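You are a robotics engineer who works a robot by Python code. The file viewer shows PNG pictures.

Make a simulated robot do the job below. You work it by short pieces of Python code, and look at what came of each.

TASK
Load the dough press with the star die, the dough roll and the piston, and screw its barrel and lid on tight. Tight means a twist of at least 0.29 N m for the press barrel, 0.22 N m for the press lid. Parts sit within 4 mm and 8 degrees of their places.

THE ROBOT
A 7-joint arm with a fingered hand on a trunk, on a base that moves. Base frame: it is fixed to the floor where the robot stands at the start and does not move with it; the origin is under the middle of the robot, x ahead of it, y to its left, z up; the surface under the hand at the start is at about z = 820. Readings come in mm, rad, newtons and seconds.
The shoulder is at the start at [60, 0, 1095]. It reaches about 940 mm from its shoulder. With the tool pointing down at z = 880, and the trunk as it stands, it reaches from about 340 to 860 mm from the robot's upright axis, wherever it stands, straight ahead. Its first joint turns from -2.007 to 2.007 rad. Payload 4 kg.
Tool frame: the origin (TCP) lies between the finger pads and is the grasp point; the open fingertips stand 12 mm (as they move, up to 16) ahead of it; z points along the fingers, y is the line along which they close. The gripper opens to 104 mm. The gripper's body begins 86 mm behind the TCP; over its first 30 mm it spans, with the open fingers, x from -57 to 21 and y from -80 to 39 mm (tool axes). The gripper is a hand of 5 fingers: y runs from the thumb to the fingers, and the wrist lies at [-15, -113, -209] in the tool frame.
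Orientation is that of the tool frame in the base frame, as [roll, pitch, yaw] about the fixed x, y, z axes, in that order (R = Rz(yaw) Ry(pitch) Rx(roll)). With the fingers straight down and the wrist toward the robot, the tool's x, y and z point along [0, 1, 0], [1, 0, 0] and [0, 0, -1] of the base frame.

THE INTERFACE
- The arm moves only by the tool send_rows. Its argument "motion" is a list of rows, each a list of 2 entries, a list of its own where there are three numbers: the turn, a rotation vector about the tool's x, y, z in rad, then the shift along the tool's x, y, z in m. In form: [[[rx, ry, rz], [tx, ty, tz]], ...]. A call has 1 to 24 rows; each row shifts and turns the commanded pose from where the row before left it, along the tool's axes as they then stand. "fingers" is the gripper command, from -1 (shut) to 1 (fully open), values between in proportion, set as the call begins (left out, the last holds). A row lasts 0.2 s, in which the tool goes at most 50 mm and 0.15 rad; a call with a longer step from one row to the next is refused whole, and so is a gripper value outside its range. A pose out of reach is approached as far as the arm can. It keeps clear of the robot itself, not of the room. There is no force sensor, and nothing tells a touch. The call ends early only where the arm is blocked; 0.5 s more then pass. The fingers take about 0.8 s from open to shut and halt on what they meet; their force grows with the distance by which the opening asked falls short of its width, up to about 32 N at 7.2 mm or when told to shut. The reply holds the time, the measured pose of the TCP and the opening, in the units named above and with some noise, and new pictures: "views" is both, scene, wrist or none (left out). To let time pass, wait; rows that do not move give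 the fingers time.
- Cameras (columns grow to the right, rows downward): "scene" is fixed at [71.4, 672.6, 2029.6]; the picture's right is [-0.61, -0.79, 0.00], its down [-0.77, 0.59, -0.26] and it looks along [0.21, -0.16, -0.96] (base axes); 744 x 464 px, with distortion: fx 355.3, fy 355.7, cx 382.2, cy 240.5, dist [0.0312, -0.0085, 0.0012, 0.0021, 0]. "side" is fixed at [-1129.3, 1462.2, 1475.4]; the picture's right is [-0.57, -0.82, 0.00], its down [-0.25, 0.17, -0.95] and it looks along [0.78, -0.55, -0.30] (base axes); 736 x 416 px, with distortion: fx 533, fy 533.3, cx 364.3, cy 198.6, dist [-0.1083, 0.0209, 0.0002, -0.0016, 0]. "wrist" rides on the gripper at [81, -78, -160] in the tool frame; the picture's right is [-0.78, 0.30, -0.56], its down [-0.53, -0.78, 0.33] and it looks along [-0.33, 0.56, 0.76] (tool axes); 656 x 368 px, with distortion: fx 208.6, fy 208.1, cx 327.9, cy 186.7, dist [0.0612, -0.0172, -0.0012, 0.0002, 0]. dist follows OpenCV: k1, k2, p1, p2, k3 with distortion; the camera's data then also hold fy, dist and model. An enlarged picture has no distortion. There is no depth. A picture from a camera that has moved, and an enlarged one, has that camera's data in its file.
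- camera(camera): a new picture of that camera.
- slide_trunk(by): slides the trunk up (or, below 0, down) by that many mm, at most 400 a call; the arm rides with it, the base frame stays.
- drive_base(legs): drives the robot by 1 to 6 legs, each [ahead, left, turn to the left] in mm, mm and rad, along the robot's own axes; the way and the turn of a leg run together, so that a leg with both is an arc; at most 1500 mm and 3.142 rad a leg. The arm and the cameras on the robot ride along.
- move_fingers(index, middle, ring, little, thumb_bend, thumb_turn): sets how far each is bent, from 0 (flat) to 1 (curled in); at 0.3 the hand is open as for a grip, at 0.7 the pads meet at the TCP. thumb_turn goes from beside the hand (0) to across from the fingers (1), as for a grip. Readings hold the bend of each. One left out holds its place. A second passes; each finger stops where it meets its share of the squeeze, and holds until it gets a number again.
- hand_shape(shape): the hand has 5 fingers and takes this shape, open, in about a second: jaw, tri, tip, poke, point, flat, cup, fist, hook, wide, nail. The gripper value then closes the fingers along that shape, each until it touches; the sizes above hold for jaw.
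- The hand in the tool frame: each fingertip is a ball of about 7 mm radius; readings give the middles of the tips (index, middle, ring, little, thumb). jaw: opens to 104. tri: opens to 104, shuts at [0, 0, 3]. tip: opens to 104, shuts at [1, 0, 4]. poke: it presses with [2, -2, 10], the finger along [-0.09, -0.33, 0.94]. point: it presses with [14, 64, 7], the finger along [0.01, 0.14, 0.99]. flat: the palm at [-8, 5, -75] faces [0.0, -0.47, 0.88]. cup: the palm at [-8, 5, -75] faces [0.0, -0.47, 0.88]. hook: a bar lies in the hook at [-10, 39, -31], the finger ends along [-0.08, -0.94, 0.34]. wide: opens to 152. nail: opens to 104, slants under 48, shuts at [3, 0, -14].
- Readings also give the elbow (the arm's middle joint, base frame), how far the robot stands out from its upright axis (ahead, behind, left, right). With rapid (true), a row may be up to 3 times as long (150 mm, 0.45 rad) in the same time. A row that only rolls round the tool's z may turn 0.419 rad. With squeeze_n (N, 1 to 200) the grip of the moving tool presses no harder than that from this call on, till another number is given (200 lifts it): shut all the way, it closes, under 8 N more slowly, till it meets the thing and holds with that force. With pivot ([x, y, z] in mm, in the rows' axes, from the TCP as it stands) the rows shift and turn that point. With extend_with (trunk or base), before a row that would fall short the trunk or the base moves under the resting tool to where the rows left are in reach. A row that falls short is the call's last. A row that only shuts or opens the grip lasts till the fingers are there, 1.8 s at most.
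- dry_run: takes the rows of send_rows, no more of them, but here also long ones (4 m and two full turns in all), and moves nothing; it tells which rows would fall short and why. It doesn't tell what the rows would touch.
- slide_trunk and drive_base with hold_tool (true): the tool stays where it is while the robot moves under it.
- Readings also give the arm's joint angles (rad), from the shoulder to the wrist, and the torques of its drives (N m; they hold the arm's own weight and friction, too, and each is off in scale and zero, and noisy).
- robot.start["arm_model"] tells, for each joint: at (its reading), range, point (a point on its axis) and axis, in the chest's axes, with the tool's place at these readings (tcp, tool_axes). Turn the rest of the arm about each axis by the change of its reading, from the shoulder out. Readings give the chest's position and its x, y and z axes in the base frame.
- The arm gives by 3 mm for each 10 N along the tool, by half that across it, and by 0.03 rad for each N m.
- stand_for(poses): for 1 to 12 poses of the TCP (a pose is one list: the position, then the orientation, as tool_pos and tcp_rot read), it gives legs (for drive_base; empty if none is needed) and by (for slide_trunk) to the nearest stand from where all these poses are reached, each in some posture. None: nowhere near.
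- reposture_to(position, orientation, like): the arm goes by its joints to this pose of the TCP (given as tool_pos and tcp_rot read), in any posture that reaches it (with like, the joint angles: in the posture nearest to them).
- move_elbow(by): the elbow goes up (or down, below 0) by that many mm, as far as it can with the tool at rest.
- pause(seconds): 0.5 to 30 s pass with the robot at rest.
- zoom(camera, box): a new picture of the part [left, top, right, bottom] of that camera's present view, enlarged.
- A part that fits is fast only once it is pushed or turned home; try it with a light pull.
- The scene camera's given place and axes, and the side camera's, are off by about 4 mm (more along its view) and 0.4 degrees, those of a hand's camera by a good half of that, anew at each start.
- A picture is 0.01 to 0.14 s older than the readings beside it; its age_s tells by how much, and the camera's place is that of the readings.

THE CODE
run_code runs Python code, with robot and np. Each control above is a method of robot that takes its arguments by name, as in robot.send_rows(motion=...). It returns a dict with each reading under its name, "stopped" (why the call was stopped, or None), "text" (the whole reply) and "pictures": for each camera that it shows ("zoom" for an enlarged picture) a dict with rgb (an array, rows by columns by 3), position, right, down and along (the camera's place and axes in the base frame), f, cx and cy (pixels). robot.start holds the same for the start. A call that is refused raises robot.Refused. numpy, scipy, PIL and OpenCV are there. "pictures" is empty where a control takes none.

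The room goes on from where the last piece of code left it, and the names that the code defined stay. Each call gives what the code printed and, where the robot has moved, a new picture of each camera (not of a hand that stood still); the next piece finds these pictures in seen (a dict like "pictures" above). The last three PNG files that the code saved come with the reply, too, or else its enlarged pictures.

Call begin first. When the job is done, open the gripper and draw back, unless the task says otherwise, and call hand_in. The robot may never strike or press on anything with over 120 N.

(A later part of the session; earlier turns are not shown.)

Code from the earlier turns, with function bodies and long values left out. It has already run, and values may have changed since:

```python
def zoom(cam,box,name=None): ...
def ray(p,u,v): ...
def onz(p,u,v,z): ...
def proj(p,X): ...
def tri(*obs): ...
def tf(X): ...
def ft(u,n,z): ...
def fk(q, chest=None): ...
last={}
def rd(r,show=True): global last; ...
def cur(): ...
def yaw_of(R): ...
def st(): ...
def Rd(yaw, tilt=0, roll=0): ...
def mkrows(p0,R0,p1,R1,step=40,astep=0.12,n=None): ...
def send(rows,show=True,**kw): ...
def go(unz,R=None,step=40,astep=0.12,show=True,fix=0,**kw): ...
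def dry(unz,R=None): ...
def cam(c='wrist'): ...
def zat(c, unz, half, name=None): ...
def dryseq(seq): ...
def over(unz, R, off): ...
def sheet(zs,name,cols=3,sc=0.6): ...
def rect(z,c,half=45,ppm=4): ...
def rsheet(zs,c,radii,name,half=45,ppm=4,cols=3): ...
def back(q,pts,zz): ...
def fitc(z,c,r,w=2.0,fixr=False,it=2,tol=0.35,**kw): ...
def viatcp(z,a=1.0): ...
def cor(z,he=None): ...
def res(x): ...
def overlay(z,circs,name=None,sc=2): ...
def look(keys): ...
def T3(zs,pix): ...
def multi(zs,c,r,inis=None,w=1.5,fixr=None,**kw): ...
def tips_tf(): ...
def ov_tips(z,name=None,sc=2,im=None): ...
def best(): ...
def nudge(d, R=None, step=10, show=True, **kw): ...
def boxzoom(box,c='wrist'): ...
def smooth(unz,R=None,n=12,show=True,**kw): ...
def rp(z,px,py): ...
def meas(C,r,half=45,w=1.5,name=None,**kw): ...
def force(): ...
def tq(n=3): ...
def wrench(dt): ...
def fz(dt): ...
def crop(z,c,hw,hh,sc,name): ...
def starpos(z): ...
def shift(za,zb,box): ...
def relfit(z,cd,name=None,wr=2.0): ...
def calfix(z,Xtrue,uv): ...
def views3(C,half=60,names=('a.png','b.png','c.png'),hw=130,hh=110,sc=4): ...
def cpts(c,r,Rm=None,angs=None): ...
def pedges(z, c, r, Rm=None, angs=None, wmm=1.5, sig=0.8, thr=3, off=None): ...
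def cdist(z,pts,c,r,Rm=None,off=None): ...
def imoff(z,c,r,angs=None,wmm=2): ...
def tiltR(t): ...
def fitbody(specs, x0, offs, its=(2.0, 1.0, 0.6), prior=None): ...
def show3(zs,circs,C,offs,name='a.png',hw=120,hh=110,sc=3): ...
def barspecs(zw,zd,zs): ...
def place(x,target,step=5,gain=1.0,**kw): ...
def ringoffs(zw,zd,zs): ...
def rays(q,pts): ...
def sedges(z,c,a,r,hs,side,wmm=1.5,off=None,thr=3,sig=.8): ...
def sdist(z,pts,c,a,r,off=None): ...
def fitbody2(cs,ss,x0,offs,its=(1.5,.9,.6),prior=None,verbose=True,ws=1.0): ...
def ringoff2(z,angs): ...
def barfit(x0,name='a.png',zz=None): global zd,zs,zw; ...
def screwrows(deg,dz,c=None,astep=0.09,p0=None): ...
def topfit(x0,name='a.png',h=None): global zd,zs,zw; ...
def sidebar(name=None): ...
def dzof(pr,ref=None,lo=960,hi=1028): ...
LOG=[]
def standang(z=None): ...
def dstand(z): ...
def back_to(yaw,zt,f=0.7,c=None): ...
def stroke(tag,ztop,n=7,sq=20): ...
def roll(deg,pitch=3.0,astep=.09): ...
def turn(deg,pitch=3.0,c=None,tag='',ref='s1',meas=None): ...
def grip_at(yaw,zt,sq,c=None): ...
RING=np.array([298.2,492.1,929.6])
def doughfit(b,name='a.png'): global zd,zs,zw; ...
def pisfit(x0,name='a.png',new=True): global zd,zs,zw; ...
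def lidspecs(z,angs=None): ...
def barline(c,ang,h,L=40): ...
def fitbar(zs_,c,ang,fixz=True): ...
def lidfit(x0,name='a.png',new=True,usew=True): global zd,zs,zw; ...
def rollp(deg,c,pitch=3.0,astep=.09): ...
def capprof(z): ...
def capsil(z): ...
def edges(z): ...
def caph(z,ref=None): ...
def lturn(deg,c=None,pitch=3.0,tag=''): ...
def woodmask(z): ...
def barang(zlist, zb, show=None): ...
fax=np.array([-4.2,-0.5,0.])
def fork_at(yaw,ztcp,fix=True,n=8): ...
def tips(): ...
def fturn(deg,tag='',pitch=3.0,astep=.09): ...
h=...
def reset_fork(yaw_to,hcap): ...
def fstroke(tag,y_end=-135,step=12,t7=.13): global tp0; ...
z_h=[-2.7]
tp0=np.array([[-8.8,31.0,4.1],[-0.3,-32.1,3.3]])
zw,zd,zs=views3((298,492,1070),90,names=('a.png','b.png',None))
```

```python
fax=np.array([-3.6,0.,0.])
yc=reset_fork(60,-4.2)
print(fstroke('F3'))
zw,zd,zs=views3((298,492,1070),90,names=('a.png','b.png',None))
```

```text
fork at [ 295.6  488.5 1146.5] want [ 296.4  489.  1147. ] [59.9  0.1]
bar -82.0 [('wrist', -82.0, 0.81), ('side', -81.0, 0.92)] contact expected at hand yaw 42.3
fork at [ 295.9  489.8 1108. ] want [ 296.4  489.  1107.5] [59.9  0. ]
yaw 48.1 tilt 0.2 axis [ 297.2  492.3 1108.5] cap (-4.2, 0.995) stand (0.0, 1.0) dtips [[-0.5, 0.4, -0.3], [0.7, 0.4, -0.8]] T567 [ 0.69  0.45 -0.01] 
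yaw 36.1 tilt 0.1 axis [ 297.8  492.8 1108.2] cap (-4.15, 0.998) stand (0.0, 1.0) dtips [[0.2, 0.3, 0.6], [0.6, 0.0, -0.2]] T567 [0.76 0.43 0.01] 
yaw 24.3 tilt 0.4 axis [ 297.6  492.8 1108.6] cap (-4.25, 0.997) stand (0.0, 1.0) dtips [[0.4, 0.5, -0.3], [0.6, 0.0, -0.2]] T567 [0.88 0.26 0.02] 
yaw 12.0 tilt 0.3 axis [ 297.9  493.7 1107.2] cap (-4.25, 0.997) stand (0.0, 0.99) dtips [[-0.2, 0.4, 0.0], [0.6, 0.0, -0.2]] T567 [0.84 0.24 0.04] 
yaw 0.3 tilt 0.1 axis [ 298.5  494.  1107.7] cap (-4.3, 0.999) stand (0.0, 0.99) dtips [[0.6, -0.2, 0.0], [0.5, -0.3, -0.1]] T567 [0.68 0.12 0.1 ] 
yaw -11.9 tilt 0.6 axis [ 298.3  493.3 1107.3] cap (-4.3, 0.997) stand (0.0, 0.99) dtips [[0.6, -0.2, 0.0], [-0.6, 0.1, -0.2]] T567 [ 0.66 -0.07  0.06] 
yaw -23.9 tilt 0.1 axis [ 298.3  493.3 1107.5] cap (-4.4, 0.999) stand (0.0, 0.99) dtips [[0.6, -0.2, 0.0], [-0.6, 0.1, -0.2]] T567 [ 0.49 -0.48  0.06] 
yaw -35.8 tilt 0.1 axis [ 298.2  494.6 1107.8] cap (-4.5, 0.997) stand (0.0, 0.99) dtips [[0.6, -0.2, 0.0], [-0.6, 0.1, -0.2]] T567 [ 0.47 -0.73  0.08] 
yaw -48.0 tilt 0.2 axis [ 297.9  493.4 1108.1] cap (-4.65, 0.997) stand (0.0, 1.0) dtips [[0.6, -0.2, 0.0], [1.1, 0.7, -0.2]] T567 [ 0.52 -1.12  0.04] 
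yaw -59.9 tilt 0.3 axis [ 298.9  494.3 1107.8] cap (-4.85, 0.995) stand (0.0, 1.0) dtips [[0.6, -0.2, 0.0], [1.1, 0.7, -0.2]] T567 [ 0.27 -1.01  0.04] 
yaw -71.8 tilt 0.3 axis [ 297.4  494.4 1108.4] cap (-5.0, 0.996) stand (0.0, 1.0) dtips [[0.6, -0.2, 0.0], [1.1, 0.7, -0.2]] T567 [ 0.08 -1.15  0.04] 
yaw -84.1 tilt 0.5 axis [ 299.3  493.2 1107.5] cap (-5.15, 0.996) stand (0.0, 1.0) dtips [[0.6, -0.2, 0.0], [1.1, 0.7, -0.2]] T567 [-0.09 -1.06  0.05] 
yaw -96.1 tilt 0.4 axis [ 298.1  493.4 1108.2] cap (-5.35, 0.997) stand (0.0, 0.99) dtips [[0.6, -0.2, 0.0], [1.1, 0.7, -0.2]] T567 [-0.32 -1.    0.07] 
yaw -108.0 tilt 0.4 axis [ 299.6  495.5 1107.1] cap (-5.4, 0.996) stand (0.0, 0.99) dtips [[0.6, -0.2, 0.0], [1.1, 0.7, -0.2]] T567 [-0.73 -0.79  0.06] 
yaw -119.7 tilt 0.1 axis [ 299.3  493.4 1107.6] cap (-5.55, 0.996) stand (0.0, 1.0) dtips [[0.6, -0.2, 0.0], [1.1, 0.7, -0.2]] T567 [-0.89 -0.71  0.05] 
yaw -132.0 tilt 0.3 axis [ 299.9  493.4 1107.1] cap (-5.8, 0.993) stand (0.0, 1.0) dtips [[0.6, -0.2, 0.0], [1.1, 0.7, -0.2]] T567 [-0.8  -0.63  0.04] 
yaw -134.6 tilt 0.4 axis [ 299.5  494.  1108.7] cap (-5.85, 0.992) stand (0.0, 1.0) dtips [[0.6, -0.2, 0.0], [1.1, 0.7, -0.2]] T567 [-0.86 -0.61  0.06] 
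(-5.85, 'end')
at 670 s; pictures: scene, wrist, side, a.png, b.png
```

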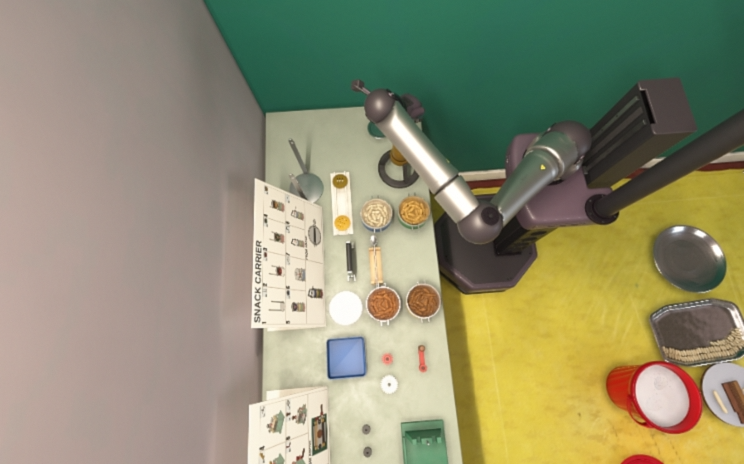

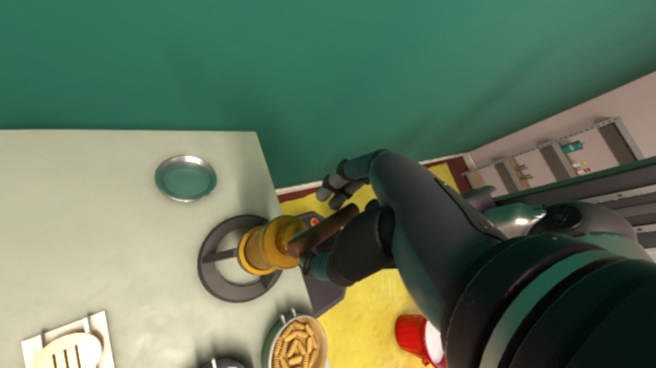

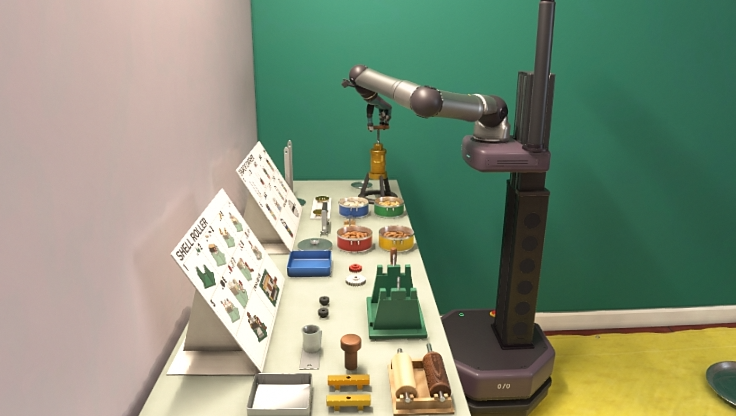

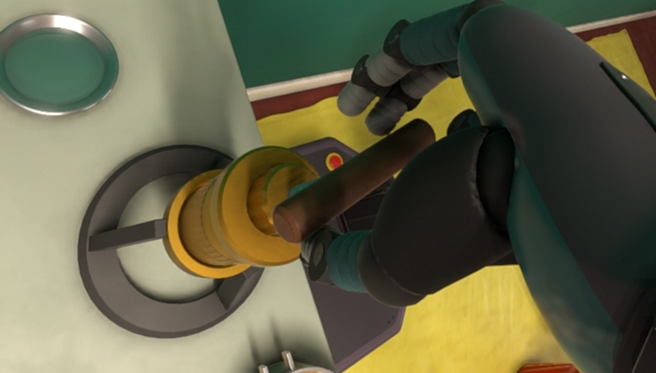

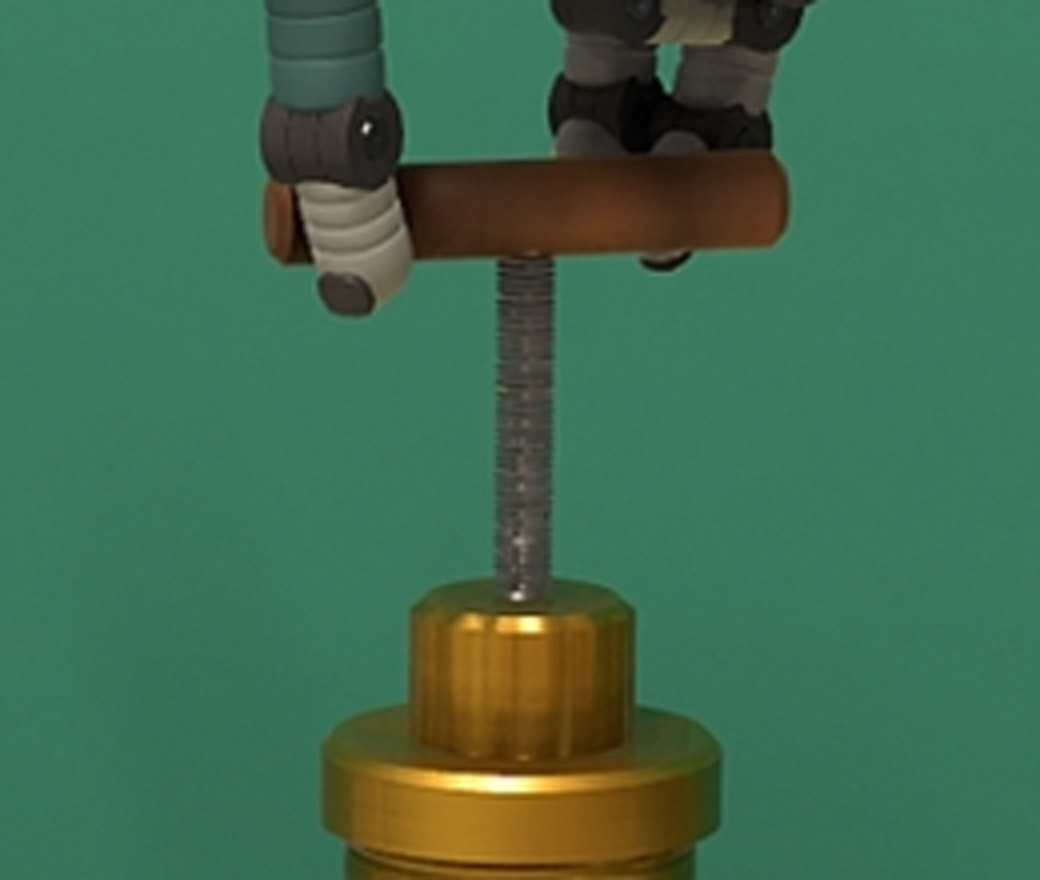

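```python
def fturn(deg,tag='',pitch=3.0,astep=.09,corr=True):
    rows=rollp(deg,fax,pitch,astep)
    if corr and len(AX)>=3:
        e=RING[:2]-np.mean(AX[-3:],0)[:2]
        if np.linalg.norm(e)>1.0:
            _,R=cur(); d=R.T@ft(e[0]*.5,e[1]*.5,0)/1000; rows=[[rows[0][0],(np.array(rows[0][1])+d).tolist()]]+rows[1:]
            for k in range(1,4): AX[-k]=AX[-k]+np.r_[e*.5,0]
    r=send(rows,show=False); T=tq(1); tp=tips(); z=zat('side',(301,494,975),20); y=yaw_of(cur()[1])
    h=caph(z); s=dstand(z); p,R=cur(); ax=tf(p+R@fax); AX.append(ax)
    print('yaw %.1f tilt %.1f'%y,'axis',ax.round(1),'cap',h,'stand',s,'dtips',(tp-tp0).round(1).tolist(),'T567',T[4:],r['stopped'] or '')
    LOG.append((tag,y[0],T,np.array(last['joint angles'])))
    return z,h,s
AX=[]
yc=reset_fork(60,-5.7)
print(fstroke('F4'))
zw,zd,zs=views3((298,492,1060),90,names=('a.png','b.png',None))
```

```text
fork at [ 297.2  488.7 1146. ] want [ 296.4  489.  1145.5] [60.   0.1]
bar -79.5 [('wrist', -79.5, 0.88), ('side', -81.5, 0.92)] contact expected at hand yaw 44.8
fork at [ 295.7  487.9 1105.4] want [ 296.4  489.  1106. ] [60.   0.1]
yaw 47.9 tilt 0.2 axis [ 298.6  490.7 1105.5] cap (-5.7, 0.995) stand (0.0, 1.0) dtips [[0.6, -0.2, 0.0], [0.9, 1.4, -0.4]] T567 [ 0.67  0.46 -0.04] 
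yaw 35.8 tilt 0.3 axis [ 297.7  493.1 1107. ] cap (-5.65, 0.998) stand (0.0, 1.0) dtips [[-0.5, 0.2, -0.3], [-0.7, -0.2, -0.2]] T567 [0.81 0.38 0.  ] 
yaw 23.8 tilt 0.2 axis [ 297.9  492.4 1106.4] cap (-5.75, 0.997) stand (0.0, 1.0) dtips [[-0.5, 0.2, -0.3], [0.2, -0.1, 0.1]] T567 [0.65 0.4  0.03] 
yaw 11.8 tilt 0.4 axis [ 298.1  490.9 1105.5] cap (-5.75, 0.997) stand (0.0, 0.99) dtips [[-0.5, 0.2, -0.3], [0.1, -0.8, 1.0]] T567 [0.65 0.32 0.08] 
yaw -0.3 tilt 0.3 axis [ 299.1  492.4 1106.3] cap (-5.75, 0.999) stand (0.0, 0.99) dtips [[-0.5, 0.2, -0.3], [0.9, 0.2, 0.0]] T567 [0.76 0.11 0.07] 
yaw -12.2 tilt 0.2 axis [ 298.4  492.5 1106.3] cap (-5.8, 0.998) stand (0.0, 0.99) dtips [[-0.5, 0.2, -0.3], [0.9, 0.2, 0.0]] T567 [ 0.62 -0.07  0.06] 
yaw -24.2 tilt 0.2 axis [ 298.4  492.8 1106.7] cap (-5.9, 0.999) stand (0.0, 0.99) dtips [[-0.5, 0.2, -0.3], [0.9, 0.2, 0.0]] T567 [ 0.49 -0.43  0.06] 
yaw -36.3 tilt 0.2 axis [ 296.7  494.1 1106.8] cap (-6.0, 0.998) stand (0.0, 0.99) dtips [[-0.5, 0.2, -0.3], [0.9, 0.2, 0.0]] T567 [ 0.43 -0.66  0.03] 
yaw -48.2 tilt 0.0 axis [ 297.   493.4 1106.8] cap (-6.15, 0.997) stand (0.0, 1.0) dtips [[-0.5, 0.2, -0.3], [0.9, 0.2, 0.0]] T567 [ 0.41 -0.91  0.05] 
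yaw -60.3 tilt 0.1 axis [ 299.7  492.9 1106. ] cap (-6.3, 0.995) stand (0.0, 1.0) dtips [[-0.5, 0.2, -0.3], [0.9, 0.2, 0.0]] T567 [ 0.2  -1.2   0.07] 
yaw -72.2 tilt 0.2 axis [ 298.9  492.6 1106. ] cap (-6.5, 0.995) stand (0.0, 1.0) dtips [[-0.5, 0.2, -0.3], [0.9, 0.2, 0.0]] T567 [ 0.04 -1.23  0.07] 
yaw -84.1 tilt 0.2 axis [ 297.7  492.2 1105.8] cap (-6.65, 0.995) stand (0.0, 0.99) dtips [[-0.5, 0.2, -0.3], [-0.3, -0.1, -1.2]] T567 [-0.15 -1.23  0.1 ] 
yaw -96.3 tilt 0.1 axis [ 298.9  493.9 1105.2] cap (-6.8, 0.997) stand (0.0, 0.99) dtips [[-0.5, 0.2, -0.3], [0.8, -0.6, -0.3]] T567 [-0.35 -0.99  0.07] 
yaw -108.1 tilt 0.2 axis [ 298.2  493.4 1104.8] cap (-6.85, 0.996) stand (0.0, 0.99) dtips [[-0.5, 0.2, -0.3], [0.8, -0.6, -0.3]] T567 [-0.52 -0.78  0.03] 
yaw -120.1 tilt 0.4 axis [ 298.8  493.5 1106. ] cap (-7.0, 0.997) stand (0.0, 1.0) dtips [[-0.5, 0.2, -0.3], [0.7, -0.3, -0.1]] T567 [-0.71 -0.66  0.04] 
yaw -131.9 tilt 0.4 axis [ 298.   492.2 1104.9] cap (-7.25, 0.993) stand (0.0, 1.0) dtips [[-0.5, 0.2, -0.3], [0.2, -1.0, 0.3]] T567 [-0.9  -0.64  0.07] 
yaw -135.0 tilt 0.2 axis [ 297.7  492.4 1105. ] cap (-7.35, 0.992) stand (0.0, 1.0) dtips [[-0.5, 0.2, -0.3], [0.2, -1.0, 0.3]] T567 [-0.93 -0.58  0.06] 
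(-7.35, 'end')
at 711 s; pictures: scene, wrist, side, a.png, b.png
```

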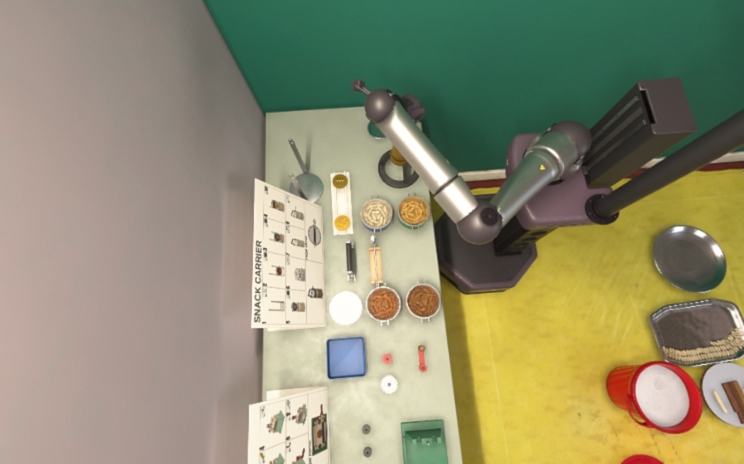

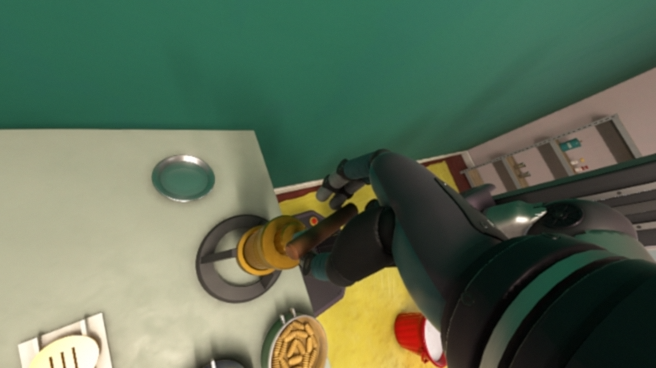

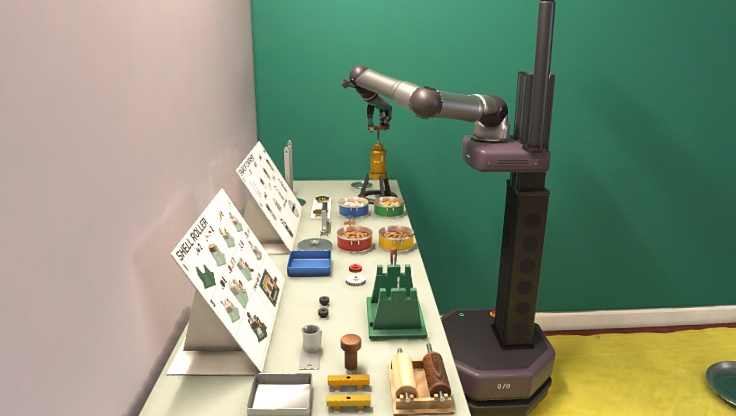

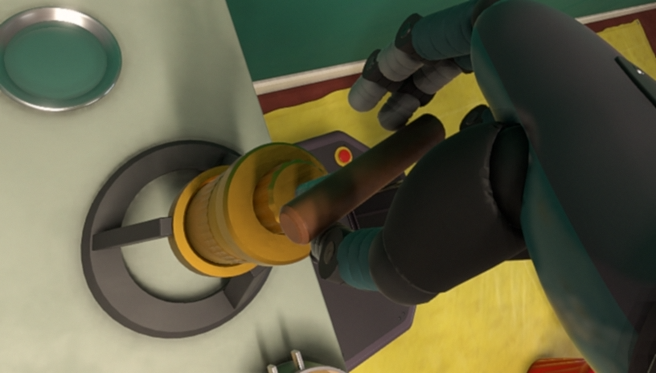

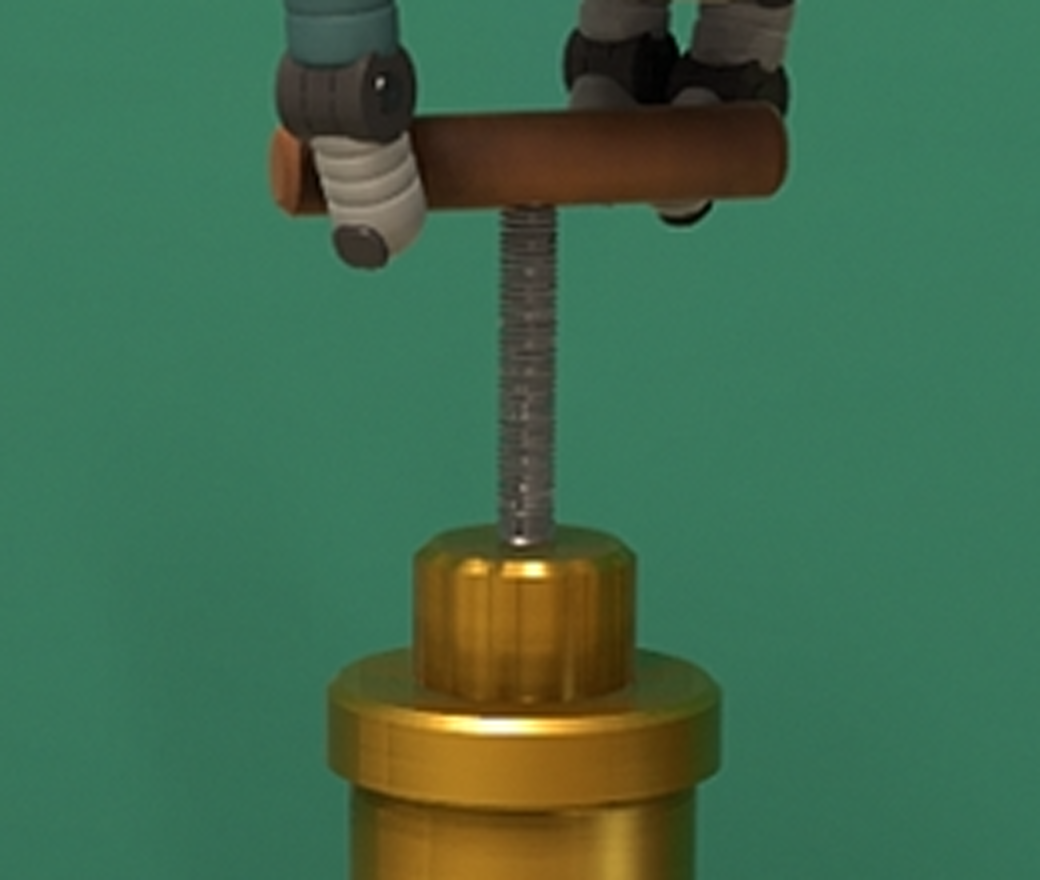

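```python
AX=[]
yc=reset_fork(60,-7.2)
print(fstroke('F5',step=8,t7=.14))
zw,zd,zs=views3((298,492,1060),90,names=('a.png','b.png',None))
```

```text
fork at [ 295.9  489.9 1143.1] want [ 296.4  489.  1144. ] [60.2  0.3]
bar -80.5 [('wrist', -80.5, 0.82), ('side', -81.0, 0.92)] contact expected at hand yaw 43.8
fork at [ 294.8  487.9 1105.2] want [ 296.4  489.  1104.5] [60.1  0.1]
yaw 51.9 tilt 0.0 axis [ 296.1  491.1 1105.2] cap (-7.2, 0.994) stand (0.0, 1.0) dtips [[-0.5, 0.2, -0.3], [0.2, 0.0, -0.7]] T567 [ 0.67  0.4  -0.01] 
yaw 44.2 tilt 0.0 axis [ 297.4  492.  1106.1] cap (-7.1, 0.996) stand (0.0, 1.0) dtips [[-0.5, 0.2, -0.3], [-1.1, 0.0, 0.2]] T567 [0.65 0.53 0.03] 
yaw 36.1 tilt 0.1 axis [ 296.9  491.4 1105.6] cap (-7.15, 0.998) stand (0.0, 1.0) dtips [[-0.5, 0.2, -0.3], [0.5, -1.0, 0.1]] T567 [0.77 0.55 0.02] 
yaw 28.2 tilt 0.1 axis [ 298.3  493.7 1105.8] cap (-7.2, 0.998) stand (0.0, 1.0) dtips [[0.1, -0.3, -0.6], [0.5, -1.0, 0.1]] T567 [0.85 0.34 0.06] 
yaw 20.1 tilt 0.1 axis [ 298.2  492.7 1105.5] cap (-7.2, 0.997) stand (0.0, 1.0) dtips [[0.1, -0.3, -0.6], [0.5, -1.0, 0.1]] T567 [0.67 0.38 0.09] 
yaw 12.2 tilt 0.1 axis [ 298.5  492.7 1106.3] cap (-7.2, 0.998) stand (0.0, 0.99) dtips [[0.1, -0.3, -0.6], [0.5, -1.0, 0.1]] T567 [0.73 0.29 0.05] 
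yaw 4.0 tilt 0.2 axis [ 297.9  491.9 1105.1] cap (-7.3, 0.999) stand (0.0, 0.99) dtips [[0.1, 0.5, -0.9], [0.5, -1.0, 0.1]] T567 [0.66 0.19 0.09] 
yaw -4.1 tilt 0.3 axis [ 296.8  493.2 1106.2] cap (-7.3, 0.998) stand (0.0, 0.99) dtips [[-0.3, 1.0, -0.5], [0.5, -1.0, 0.1]] T567 [ 0.71 -0.04  0.05] 
yaw -12.1 tilt 0.4 axis [ 298.   493.4 1106. ] cap (-7.3, 0.998) stand (0.0, 0.99) dtips [[-0.3, 1.0, -0.5], [0.5, -1.0, 0.1]] T567 [ 0.58 -0.13  0.04] 
yaw -19.9 tilt 0.2 axis [ 298.   493.1 1105.7] cap (-7.35, 0.999) stand (0.0, 0.99) dtips [[-0.3, 1.0, -0.5], [0.2, 0.9, -1.5]] T567 [ 0.46 -0.29  0.1 ] 
yaw -28.0 tilt 0.2 axis [ 297.3  493.6 1105.2] cap (-7.4, 0.998) stand (0.0, 0.99) dtips [[-0.3, 1.0, -0.5], [0.5, 0.0, -0.1]] T567 [ 0.45 -0.6   0.07] 
yaw -35.8 tilt 0.1 axis [ 298.1  493.5 1105.2] cap (-7.45, 0.997) stand (0.0, 0.99) dtips [[0.1, -1.2, -0.1], [0.5, 0.0, -0.1]] T567 [ 0.42 -0.77  0.06] 
yaw -44.0 tilt 0.1 axis [ 298.4  493.4 1105.4] cap (-7.55, 0.998) stand (0.0, 1.0) dtips [[-1.0, -0.1, 0.1], [0.4, 1.0, 0.1]] T567 [ 0.34 -1.04 -0.02] 
yaw -52.1 tilt 0.1 axis [ 298.3  493.2 1105.4] cap (-7.65, 0.997) stand (0.0, 1.0) dtips [[-0.7, -0.4, 0.2], [0.0, 0.0, 0.7]] T567 [ 0.2  -0.91  0.03] 
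yaw -60.0 tilt 0.0 axis [ 298.4  492.4 1105.8] cap (-7.8, 0.995) stand (0.0, 1.0) dtips [[-0.7, -0.4, 0.2], [0.7, 0.0, -0.7]] T567 [ 0.05 -0.77  0.04] 
yaw -67.9 tilt 0.1 axis [ 299.6  492.  1105.7] cap (-7.9, 0.996) stand (0.0, 1.0) dtips [[-0.2, 0.8, 0.0], [0.7, 0.0, -0.7]] T567 [-0.01 -0.98  0.06] 
yaw -75.9 tilt 0.2 axis [ 298.5  492.6 1105.3] cap (-8.0, 0.997) stand (0.0, 1.0) dtips [[-0.6, 0.1, -0.1], [0.1, 0.1, -0.6]] T567 [-0.08 -1.02  0.07] 
yaw -84.0 tilt 0.2 axis [ 298.5  492.5 1106. ] cap (-8.1, 0.995) stand (0.0, 0.99) dtips [[0.7, -0.4, 0.1], [-0.4, 0.2, 1.2]] T567 [-0.35 -0.76 -0.02] 
yaw -92.0 tilt 0.2 axis [ 299.2  490.7 1104.8] cap (-8.25, 0.997) stand (0.0, 0.99) dtips [[-0.4, 0.2, 0.0], [0.2, -0.6, -0.5]] T567 [-0.51 -0.74  0.  ] 
yaw -100.1 tilt 0.2 axis [ 298.8  492.3 1105.5] cap (-8.3, 0.997) stand (0.0, 0.99) dtips [[-0.4, 0.2, 0.0], [0.2, -0.6, -0.5]] T567 [-0.45 -0.88  0.08] 
yaw -107.9 tilt 0.2 axis [ 300.5  491.7 1103.7] cap (-8.3, 0.997) stand (0.0, 0.99) dtips [[-0.4, 0.2, 0.0], [0.3, -0.5, -0.2]] T567 [-0.64 -0.69  0.02] 
yaw -115.9 tilt 0.2 axis [ 300.2  492.  1103.7] cap (-8.35, 0.998) stand (0.0, 0.99) dtips [[-0.4, 0.2, 0.0], [0.6, 0.7, -1.2]] T567 [-0.69 -0.57 -0.01] 
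yaw -124.0 tilt 0.5 axis [ 298.6  493.  1106.2] cap (-8.6, 0.995) stand (0.0, 1.0) dtips [[0.8, 0.1, -0.6], [-0.2, -0.2, -0.1]] T567 [-0.74 -0.53  0.06] 
yaw -131.9 tilt 0.1 axis [ 298.1  493.  1106.6] cap (-8.75, 0.993) stand (0.0, 1.0) dtips [[0.5, 0.1, -0.7], [0.5, 0.3, -0.1]] T567 [-0.85 -0.34  0.05] 
yaw -134.8 tilt 0.2 axis [ 298.2  493.2 1107.2] cap (-8.8, 0.992) stand (0.0, 1.0) dtips [[-0.3, 0.5, -0.9], [0.5, 0.3, -0.1]] T567 [-0.86 -0.29  0.02] 
(-8.8, 'end')
at 762 s; pictures: scene, wrist, side, a.png, b.png
```

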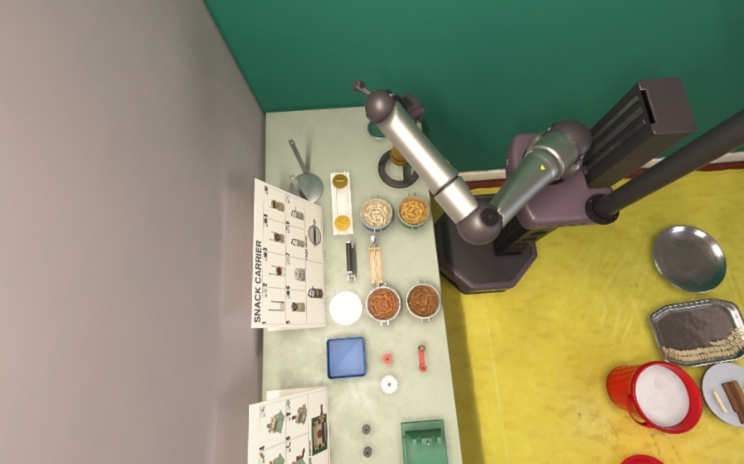

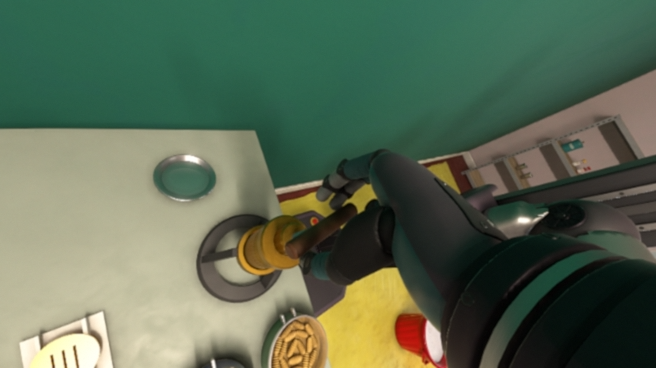

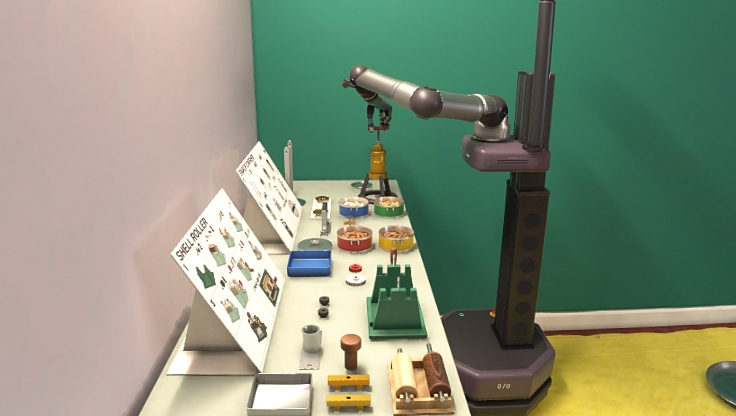

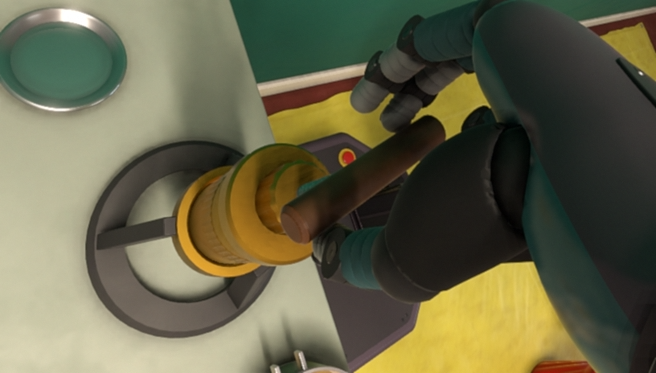

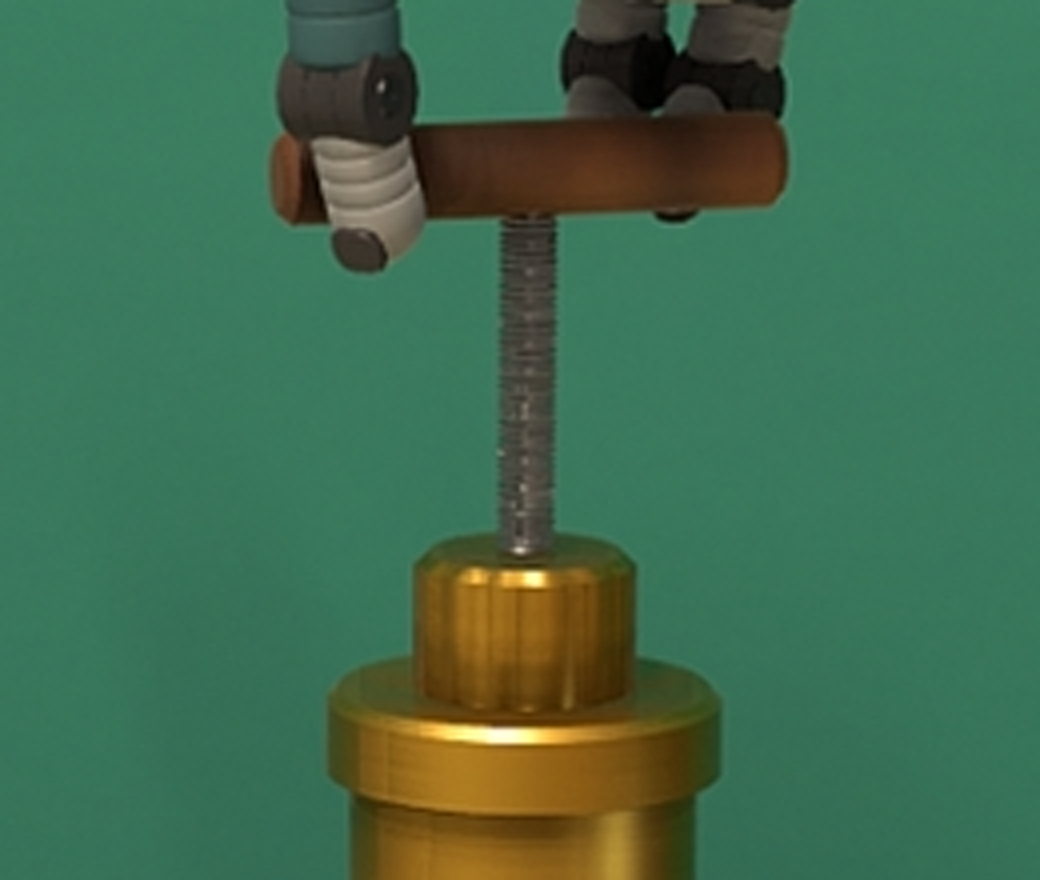

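```python
AX=[]
yc=reset_fork(60,-8.7-1.5)
print(fstroke('F6',step=8,t7=.14))
zw,zd,zs=views3((298,492,1060),90,names=('a.png','b.png','c.png'))
```

```text
fork at [ 295.4  489.3 1140.6] want [ 296.4  489.  1141. ] [60.3  0.1]
bar -79.0 [('wrist', -79.0, 0.87), ('side', -84.5, 0.77)] contact expected at hand yaw 45.3
fork at [ 296.2  489.1 1101.7] want [ 296.4  489.  1101.5] [60.2  0.2]
yaw 52.0 tilt 0.2 axis [ 296.8  491.6 1100.9] cap (-8.7, 0.994) stand (0.0, 1.0) dtips [[-0.4, -0.2, -0.2], [0.5, 0.3, -0.1]] T567 [ 0.66  0.46 -0.02] 
yaw 44.2 tilt 0.3 axis [ 297.   491.6 1100.8] cap (-8.6, 0.995) stand (0.0, 1.0) dtips [[-0.4, -0.2, -0.2], [0.5, 0.3, -0.1]] T567 [0.65 0.53 0.03] 
yaw 36.0 tilt 0.4 axis [ 297.1  492.2 1101.7] cap (-8.65, 0.998) stand (0.0, 1.0) dtips [[-0.6, 0.3, -1.9], [0.0, 0.6, -0.9]] T567 [0.84 0.73 0.06] 
yaw 27.9 tilt 0.4 axis [ 298.8  491.3 1101. ] cap (-8.7, 0.997) stand (0.0, 1.0) dtips [[0.4, 0.2, -0.4], [2.5, 0.3, 0.5]] T567 [0.69 0.47 0.07] 
(-8.7, 'load')
at 781 s; pictures: scene, wrist, side, a.png, b.png, c.png
```

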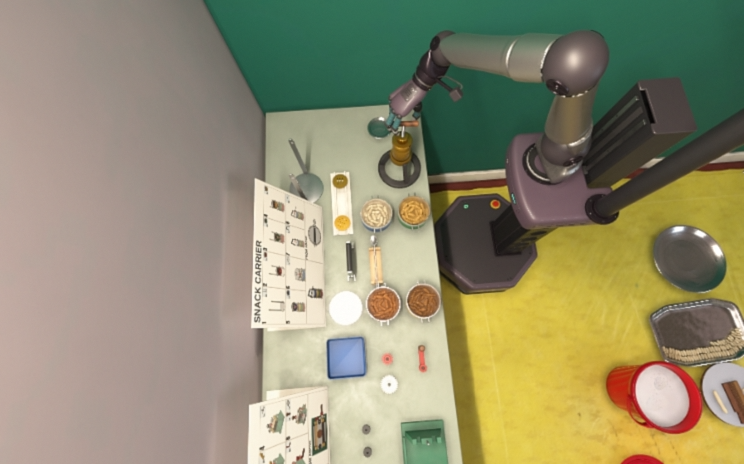

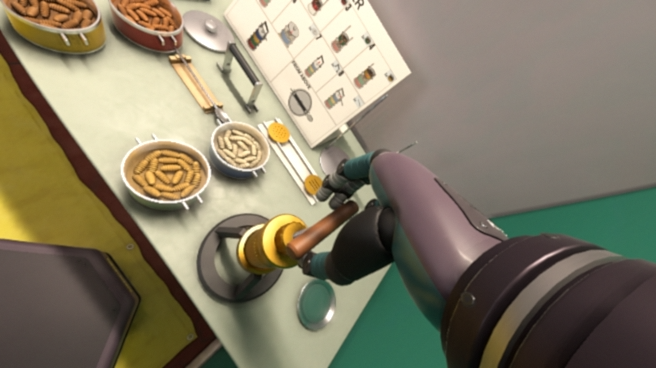

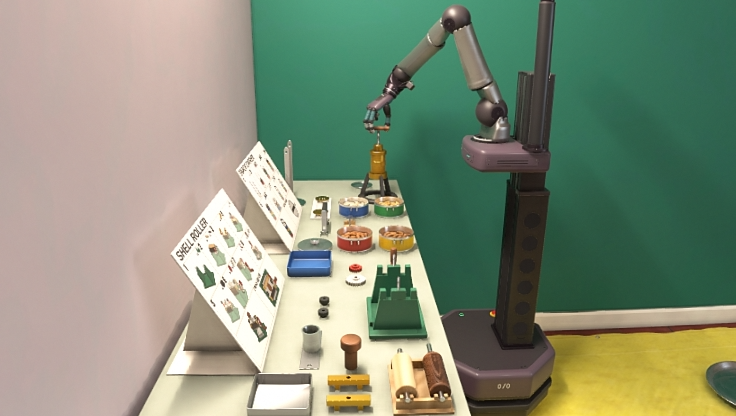

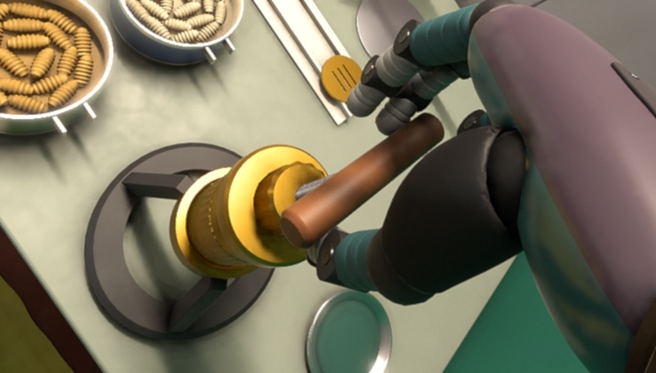

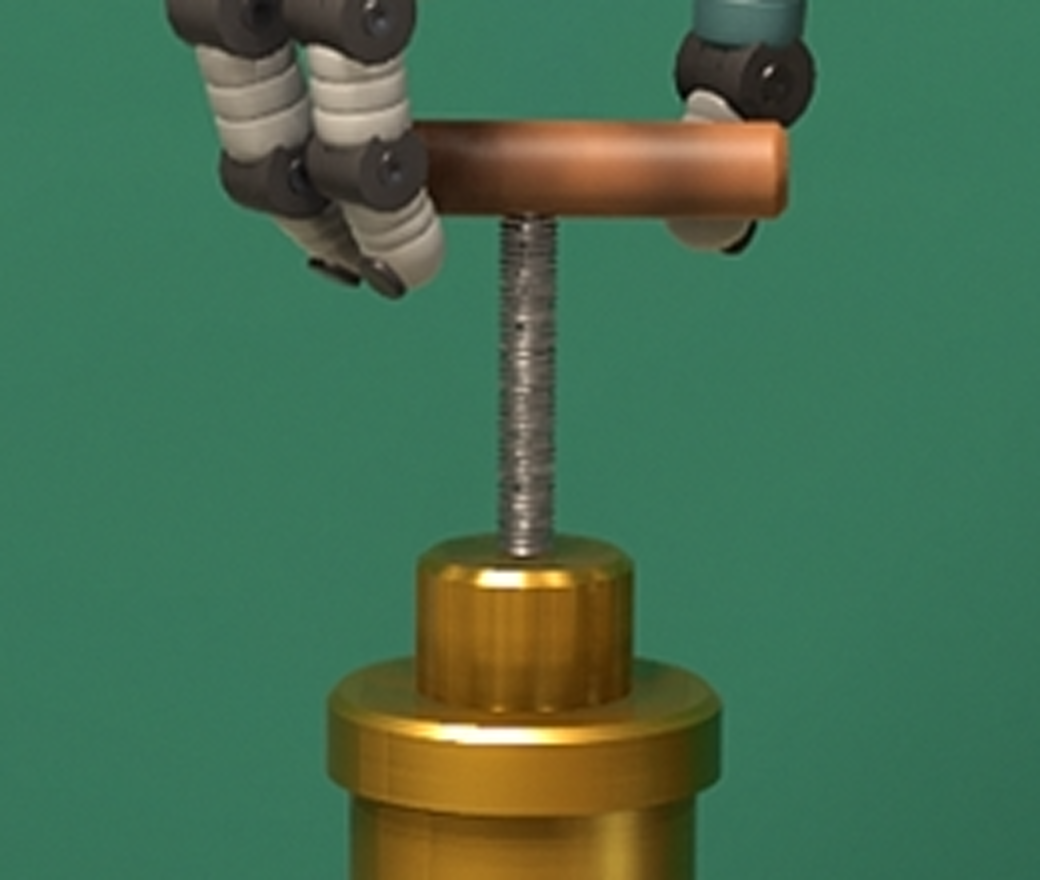

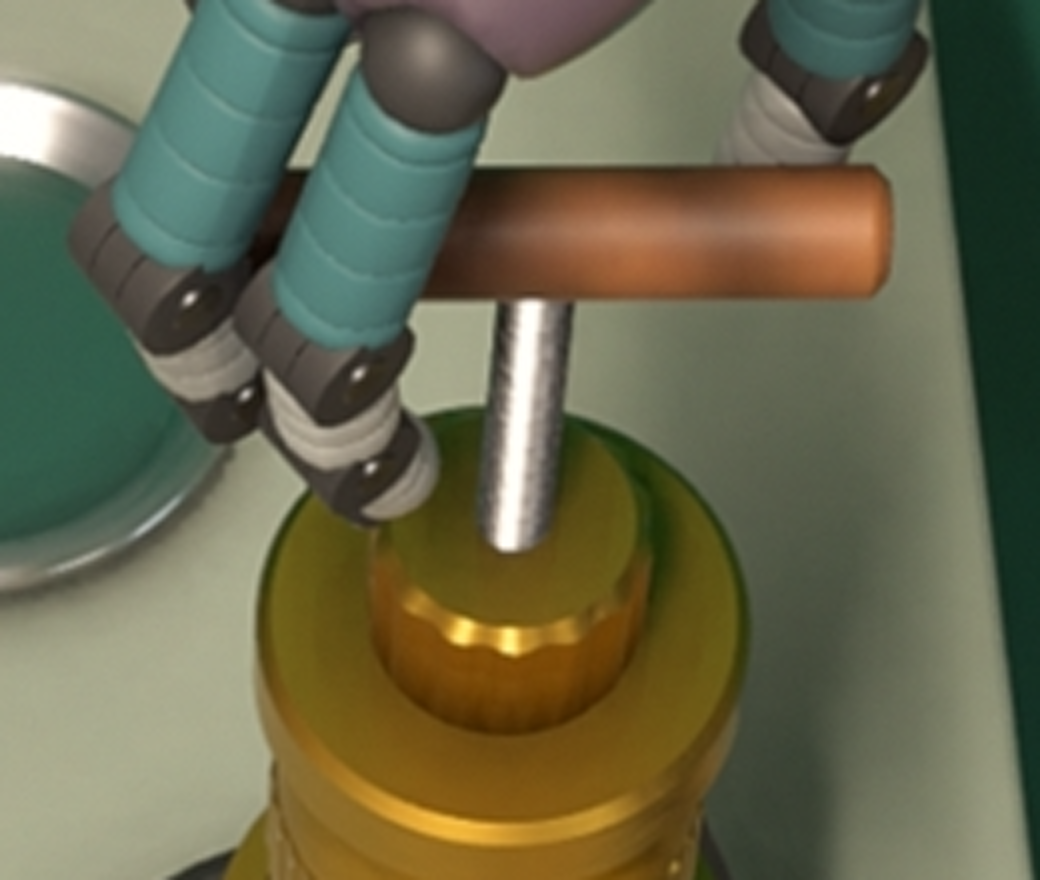

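```python
def fstroke(tag,y_end=-135,step=12,t7=.13):
    while True:
        y=yaw_of(cur()[1])[0]
        if y<y_end+3: return z_h[0],'end'
        z,h,s=fturn(-min(step,y-y_end),tag); z_h[0]=h[0]
        if abs(s[0])>0.5 and s[1]>.8: return h[0],'stand'
        d=tips()-tp0
        if LOG[-1][2][6]>t7 or d[0,0]>2.2 or d[1,0]<-2.2 or d[0,1]-d[1,1]>3: return h[0],'load'
print(fstroke('F6',step=8,t7=.14))
zw,zd,zs=views3((298,492,1060),90,names=('a.png','b.png','c.png'))
```

```text
yaw 20.1 tilt 0.4 axis [ 297.4  492.1 1101.2] cap (-8.75, 0.996) stand (0.0, 1.0) dtips [[0.4, 0.2, -0.4], [-0.1, -0.4, -0.6]] T567 [0.89 0.46 0.03] 
yaw 12.3 tilt 0.3 axis [ 297.6  491.5 1100.6] cap (-8.7, 0.997) stand (0.0, 0.99) dtips [[-0.2, -0.1, 0.4], [-0.1, -0.4, -0.6]] T567 [0.64 0.14 0.06] 
yaw 4.3 tilt 0.1 axis [ 298.7  492.7 1101.2] cap (-8.7, 0.999) stand (0.0, 0.99) dtips [[0.7, 0.2, 0.3], [0.1, -0.4, 0.5]] T567 [0.8  0.1  0.17] 
(-8.7, 'load')
at 785 s; pictures: scene, wrist, side, a.png, b.png, c.png
```

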